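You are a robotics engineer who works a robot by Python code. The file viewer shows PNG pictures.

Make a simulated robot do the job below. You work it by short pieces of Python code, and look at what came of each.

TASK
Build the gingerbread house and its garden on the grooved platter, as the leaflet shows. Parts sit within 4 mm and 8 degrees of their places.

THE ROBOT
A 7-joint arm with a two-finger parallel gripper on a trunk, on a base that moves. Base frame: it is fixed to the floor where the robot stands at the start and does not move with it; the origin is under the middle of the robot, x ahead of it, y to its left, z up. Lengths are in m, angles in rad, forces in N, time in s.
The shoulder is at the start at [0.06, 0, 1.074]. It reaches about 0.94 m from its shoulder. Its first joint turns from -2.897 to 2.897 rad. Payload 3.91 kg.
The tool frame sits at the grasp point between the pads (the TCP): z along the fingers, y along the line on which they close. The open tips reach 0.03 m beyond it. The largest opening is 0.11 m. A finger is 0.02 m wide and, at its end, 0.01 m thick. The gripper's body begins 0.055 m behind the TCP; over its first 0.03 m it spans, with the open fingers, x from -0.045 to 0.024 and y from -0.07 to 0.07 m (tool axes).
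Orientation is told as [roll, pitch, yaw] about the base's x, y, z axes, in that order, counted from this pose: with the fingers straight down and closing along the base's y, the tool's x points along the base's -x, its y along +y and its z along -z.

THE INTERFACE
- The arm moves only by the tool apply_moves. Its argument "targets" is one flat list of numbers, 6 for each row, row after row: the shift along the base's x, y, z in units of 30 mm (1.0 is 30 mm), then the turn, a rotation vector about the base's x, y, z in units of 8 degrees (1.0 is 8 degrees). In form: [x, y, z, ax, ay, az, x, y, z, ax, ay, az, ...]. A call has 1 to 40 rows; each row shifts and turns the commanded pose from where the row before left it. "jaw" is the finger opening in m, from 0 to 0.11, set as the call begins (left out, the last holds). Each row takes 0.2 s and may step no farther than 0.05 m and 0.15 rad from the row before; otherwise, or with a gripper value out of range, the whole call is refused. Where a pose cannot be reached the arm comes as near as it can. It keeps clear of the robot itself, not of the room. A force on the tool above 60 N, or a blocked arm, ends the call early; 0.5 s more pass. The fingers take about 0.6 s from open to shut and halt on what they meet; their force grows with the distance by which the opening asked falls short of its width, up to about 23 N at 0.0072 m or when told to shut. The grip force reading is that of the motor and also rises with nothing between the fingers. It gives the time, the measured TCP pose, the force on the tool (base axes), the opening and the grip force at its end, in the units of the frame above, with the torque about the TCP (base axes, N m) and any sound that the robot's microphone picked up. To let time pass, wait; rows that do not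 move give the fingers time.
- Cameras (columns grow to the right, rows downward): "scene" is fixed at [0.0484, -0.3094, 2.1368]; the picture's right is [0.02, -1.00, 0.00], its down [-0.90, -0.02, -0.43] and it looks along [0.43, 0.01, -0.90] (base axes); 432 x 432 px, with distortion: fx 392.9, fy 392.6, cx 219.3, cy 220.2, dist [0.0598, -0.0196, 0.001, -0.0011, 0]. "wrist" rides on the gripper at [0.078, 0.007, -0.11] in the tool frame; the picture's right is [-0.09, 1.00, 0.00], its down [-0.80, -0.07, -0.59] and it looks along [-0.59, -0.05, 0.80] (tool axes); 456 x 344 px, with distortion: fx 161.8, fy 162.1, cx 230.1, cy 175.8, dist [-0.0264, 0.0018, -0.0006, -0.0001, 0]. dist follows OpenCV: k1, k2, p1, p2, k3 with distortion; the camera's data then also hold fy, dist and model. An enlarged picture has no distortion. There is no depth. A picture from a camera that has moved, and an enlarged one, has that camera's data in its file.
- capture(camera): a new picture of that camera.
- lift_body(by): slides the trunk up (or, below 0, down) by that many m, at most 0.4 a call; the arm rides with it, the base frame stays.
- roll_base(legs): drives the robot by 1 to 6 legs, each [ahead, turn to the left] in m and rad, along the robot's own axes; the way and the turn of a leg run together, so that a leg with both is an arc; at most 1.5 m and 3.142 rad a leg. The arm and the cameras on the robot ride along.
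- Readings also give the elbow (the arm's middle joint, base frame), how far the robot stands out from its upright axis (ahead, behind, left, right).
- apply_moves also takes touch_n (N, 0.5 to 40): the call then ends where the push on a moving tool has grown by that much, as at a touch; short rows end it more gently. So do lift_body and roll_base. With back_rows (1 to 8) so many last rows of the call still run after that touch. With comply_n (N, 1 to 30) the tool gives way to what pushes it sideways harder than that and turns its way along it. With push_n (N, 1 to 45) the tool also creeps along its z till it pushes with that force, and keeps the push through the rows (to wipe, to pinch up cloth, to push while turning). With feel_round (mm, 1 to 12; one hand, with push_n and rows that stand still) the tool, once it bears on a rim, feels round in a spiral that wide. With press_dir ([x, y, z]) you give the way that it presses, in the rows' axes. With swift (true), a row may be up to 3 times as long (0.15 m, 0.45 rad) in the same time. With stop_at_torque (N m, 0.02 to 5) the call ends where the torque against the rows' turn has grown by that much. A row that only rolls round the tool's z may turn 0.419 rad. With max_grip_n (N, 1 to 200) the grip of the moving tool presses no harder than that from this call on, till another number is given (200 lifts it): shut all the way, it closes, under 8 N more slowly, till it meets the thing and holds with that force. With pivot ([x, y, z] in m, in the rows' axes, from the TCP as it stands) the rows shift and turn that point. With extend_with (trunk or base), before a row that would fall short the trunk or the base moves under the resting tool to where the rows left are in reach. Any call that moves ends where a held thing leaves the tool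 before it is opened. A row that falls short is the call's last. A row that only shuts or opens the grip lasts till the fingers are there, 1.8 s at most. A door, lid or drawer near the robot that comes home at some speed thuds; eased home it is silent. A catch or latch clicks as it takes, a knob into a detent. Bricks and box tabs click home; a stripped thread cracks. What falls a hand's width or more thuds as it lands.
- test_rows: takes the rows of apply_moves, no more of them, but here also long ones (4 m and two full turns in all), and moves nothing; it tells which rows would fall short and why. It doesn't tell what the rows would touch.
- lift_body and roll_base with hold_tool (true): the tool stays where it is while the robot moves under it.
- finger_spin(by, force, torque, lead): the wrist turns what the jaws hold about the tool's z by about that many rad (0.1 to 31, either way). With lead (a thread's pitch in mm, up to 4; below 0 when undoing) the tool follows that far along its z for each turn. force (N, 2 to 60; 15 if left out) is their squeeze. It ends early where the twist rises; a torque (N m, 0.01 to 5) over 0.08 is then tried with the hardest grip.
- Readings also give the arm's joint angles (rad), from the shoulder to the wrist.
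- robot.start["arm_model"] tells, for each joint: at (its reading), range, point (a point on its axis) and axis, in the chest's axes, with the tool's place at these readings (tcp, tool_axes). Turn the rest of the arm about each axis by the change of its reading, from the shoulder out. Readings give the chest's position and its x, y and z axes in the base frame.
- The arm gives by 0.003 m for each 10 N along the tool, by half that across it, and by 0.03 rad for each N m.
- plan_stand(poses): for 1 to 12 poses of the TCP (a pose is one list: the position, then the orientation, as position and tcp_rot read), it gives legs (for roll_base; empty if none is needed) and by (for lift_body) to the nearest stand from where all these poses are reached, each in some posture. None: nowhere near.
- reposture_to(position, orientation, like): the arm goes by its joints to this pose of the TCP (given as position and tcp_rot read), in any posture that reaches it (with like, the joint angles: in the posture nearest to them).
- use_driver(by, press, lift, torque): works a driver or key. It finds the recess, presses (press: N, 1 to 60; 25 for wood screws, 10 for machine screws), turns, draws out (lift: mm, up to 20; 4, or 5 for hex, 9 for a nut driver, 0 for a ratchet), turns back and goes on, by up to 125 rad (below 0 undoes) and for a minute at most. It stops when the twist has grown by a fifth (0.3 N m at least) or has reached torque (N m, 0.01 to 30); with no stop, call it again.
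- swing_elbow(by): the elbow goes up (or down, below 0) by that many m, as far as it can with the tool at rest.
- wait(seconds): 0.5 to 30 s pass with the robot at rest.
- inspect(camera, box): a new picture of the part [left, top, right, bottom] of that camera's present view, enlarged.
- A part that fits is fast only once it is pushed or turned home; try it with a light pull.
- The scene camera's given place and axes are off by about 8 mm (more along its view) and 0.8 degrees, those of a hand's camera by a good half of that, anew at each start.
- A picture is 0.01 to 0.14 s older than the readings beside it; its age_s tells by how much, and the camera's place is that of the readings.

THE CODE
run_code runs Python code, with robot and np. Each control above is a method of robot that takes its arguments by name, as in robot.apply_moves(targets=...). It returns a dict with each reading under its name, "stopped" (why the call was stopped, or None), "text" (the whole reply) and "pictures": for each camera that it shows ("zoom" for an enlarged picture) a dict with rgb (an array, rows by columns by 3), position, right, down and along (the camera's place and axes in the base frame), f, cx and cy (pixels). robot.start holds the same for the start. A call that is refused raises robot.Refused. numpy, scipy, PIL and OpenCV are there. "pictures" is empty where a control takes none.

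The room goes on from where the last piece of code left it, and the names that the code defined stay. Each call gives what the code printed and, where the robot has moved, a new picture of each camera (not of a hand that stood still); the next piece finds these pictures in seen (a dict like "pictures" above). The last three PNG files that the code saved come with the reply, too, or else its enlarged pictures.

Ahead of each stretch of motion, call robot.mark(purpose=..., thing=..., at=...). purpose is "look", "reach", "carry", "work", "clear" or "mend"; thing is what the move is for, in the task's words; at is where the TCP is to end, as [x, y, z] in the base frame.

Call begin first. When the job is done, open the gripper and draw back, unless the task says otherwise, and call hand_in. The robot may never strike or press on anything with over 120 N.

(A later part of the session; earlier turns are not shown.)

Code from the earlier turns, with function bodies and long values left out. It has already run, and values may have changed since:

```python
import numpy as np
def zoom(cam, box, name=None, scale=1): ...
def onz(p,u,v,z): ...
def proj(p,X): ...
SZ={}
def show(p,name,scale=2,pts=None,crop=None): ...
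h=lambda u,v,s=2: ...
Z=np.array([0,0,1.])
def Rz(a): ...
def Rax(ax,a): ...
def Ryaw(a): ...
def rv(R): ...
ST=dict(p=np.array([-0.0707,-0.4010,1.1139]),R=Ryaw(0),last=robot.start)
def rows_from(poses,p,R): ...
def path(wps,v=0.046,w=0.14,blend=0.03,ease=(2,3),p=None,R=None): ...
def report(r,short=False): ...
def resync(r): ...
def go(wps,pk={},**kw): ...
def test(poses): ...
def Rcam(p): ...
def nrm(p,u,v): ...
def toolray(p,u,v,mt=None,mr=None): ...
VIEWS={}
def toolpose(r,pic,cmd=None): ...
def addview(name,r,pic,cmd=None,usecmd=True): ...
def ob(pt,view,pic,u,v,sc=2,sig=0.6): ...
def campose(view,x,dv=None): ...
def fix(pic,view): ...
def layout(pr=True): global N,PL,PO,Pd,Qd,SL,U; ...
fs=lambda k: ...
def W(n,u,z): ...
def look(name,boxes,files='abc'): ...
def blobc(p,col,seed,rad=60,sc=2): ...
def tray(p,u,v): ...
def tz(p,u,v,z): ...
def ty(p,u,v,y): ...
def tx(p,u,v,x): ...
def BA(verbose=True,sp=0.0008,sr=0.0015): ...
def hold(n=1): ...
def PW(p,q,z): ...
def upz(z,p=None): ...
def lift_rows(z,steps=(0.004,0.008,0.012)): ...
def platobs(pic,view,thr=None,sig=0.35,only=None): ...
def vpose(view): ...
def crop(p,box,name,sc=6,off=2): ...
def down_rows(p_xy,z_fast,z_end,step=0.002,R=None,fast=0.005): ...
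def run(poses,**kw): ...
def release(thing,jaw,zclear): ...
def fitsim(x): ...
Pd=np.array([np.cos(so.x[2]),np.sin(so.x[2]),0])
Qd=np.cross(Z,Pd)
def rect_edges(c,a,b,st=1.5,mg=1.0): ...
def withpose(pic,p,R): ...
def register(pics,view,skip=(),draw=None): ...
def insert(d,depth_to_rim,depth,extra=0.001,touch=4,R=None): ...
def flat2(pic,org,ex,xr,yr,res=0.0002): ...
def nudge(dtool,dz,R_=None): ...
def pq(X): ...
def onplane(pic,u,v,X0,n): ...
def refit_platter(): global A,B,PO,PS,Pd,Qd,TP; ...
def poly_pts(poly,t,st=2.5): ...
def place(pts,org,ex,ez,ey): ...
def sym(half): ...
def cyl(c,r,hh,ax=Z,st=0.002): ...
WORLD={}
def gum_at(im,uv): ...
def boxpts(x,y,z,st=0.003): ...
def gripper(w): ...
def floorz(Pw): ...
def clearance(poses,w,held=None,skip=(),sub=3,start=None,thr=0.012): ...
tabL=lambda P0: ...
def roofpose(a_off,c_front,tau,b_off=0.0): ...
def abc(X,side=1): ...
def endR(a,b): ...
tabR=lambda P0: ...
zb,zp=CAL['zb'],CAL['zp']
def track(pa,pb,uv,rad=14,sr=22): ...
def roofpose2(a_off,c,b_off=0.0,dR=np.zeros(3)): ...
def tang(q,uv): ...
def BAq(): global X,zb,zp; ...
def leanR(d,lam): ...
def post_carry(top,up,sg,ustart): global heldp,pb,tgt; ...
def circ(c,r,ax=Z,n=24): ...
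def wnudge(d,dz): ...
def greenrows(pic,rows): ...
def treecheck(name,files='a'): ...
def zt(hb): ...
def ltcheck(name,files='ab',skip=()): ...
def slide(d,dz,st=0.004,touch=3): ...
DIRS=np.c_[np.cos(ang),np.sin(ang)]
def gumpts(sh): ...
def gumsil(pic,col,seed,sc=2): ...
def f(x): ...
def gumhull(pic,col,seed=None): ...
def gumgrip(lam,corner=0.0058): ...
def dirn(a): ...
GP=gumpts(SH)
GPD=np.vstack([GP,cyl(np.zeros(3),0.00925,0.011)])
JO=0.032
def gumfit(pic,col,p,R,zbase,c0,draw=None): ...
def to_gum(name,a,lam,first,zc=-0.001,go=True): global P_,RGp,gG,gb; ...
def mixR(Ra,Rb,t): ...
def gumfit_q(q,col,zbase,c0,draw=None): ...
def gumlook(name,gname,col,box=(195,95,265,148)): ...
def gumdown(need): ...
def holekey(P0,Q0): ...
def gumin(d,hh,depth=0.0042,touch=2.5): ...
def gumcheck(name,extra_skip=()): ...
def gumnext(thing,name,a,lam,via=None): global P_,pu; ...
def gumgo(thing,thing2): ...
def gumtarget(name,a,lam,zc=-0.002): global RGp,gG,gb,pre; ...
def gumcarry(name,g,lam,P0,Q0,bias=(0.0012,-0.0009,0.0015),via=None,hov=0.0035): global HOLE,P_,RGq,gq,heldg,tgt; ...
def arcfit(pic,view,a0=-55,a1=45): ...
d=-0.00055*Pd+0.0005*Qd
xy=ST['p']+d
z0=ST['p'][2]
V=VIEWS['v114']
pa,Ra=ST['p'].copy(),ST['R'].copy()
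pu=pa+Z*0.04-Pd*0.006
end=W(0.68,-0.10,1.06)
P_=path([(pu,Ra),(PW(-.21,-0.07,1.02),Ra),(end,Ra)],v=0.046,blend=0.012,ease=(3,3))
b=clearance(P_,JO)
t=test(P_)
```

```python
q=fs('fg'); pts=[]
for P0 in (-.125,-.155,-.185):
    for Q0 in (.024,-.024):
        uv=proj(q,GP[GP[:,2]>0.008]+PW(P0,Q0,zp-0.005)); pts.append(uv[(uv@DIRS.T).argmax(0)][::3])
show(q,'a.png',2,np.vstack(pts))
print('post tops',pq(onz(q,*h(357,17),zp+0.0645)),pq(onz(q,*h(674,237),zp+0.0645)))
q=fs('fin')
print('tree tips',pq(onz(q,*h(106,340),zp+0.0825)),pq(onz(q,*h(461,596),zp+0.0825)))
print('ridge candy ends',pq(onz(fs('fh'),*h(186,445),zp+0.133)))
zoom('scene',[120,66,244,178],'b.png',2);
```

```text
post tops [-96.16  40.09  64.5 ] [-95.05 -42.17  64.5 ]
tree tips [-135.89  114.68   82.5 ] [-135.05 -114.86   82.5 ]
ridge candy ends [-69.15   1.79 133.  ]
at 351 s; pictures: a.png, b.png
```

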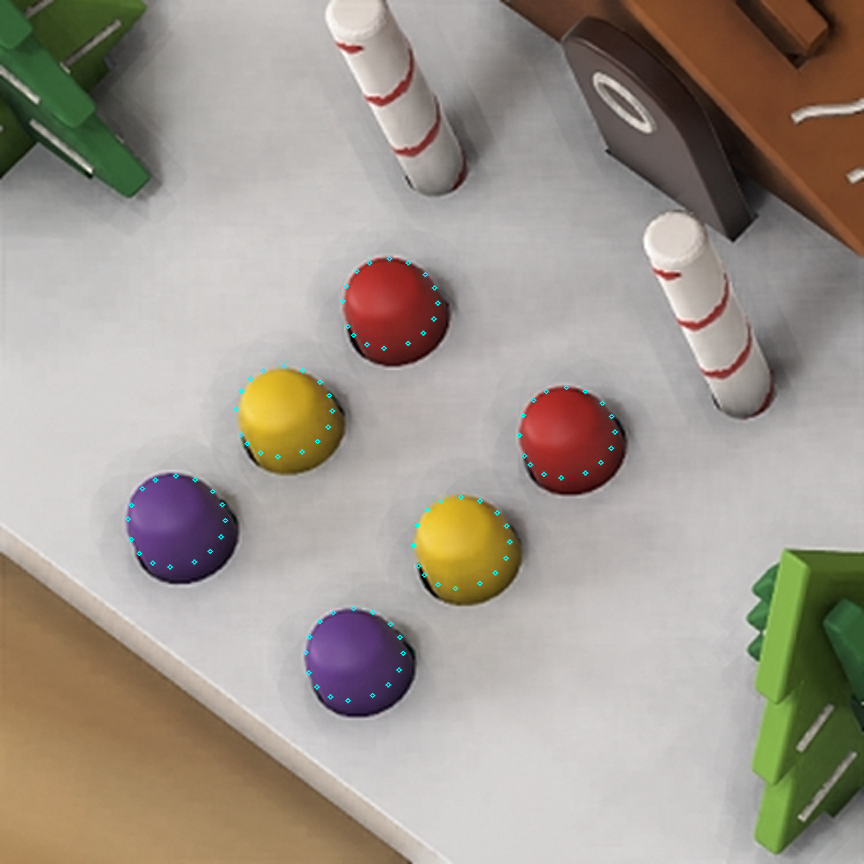

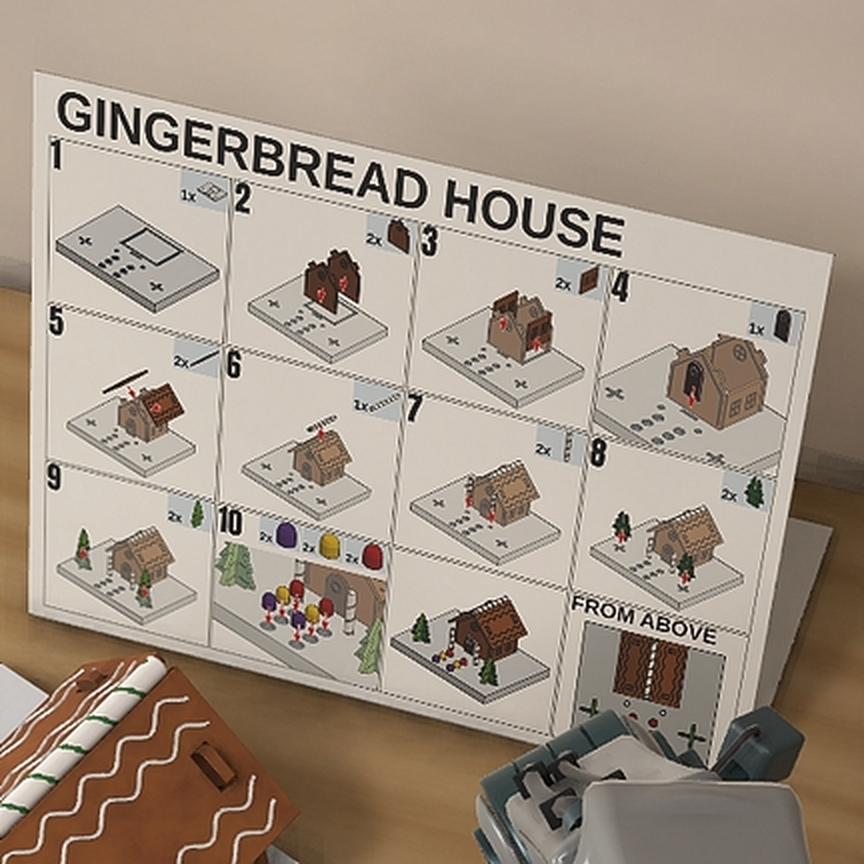

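Request:
hand_in()

```text
Handed in.
```

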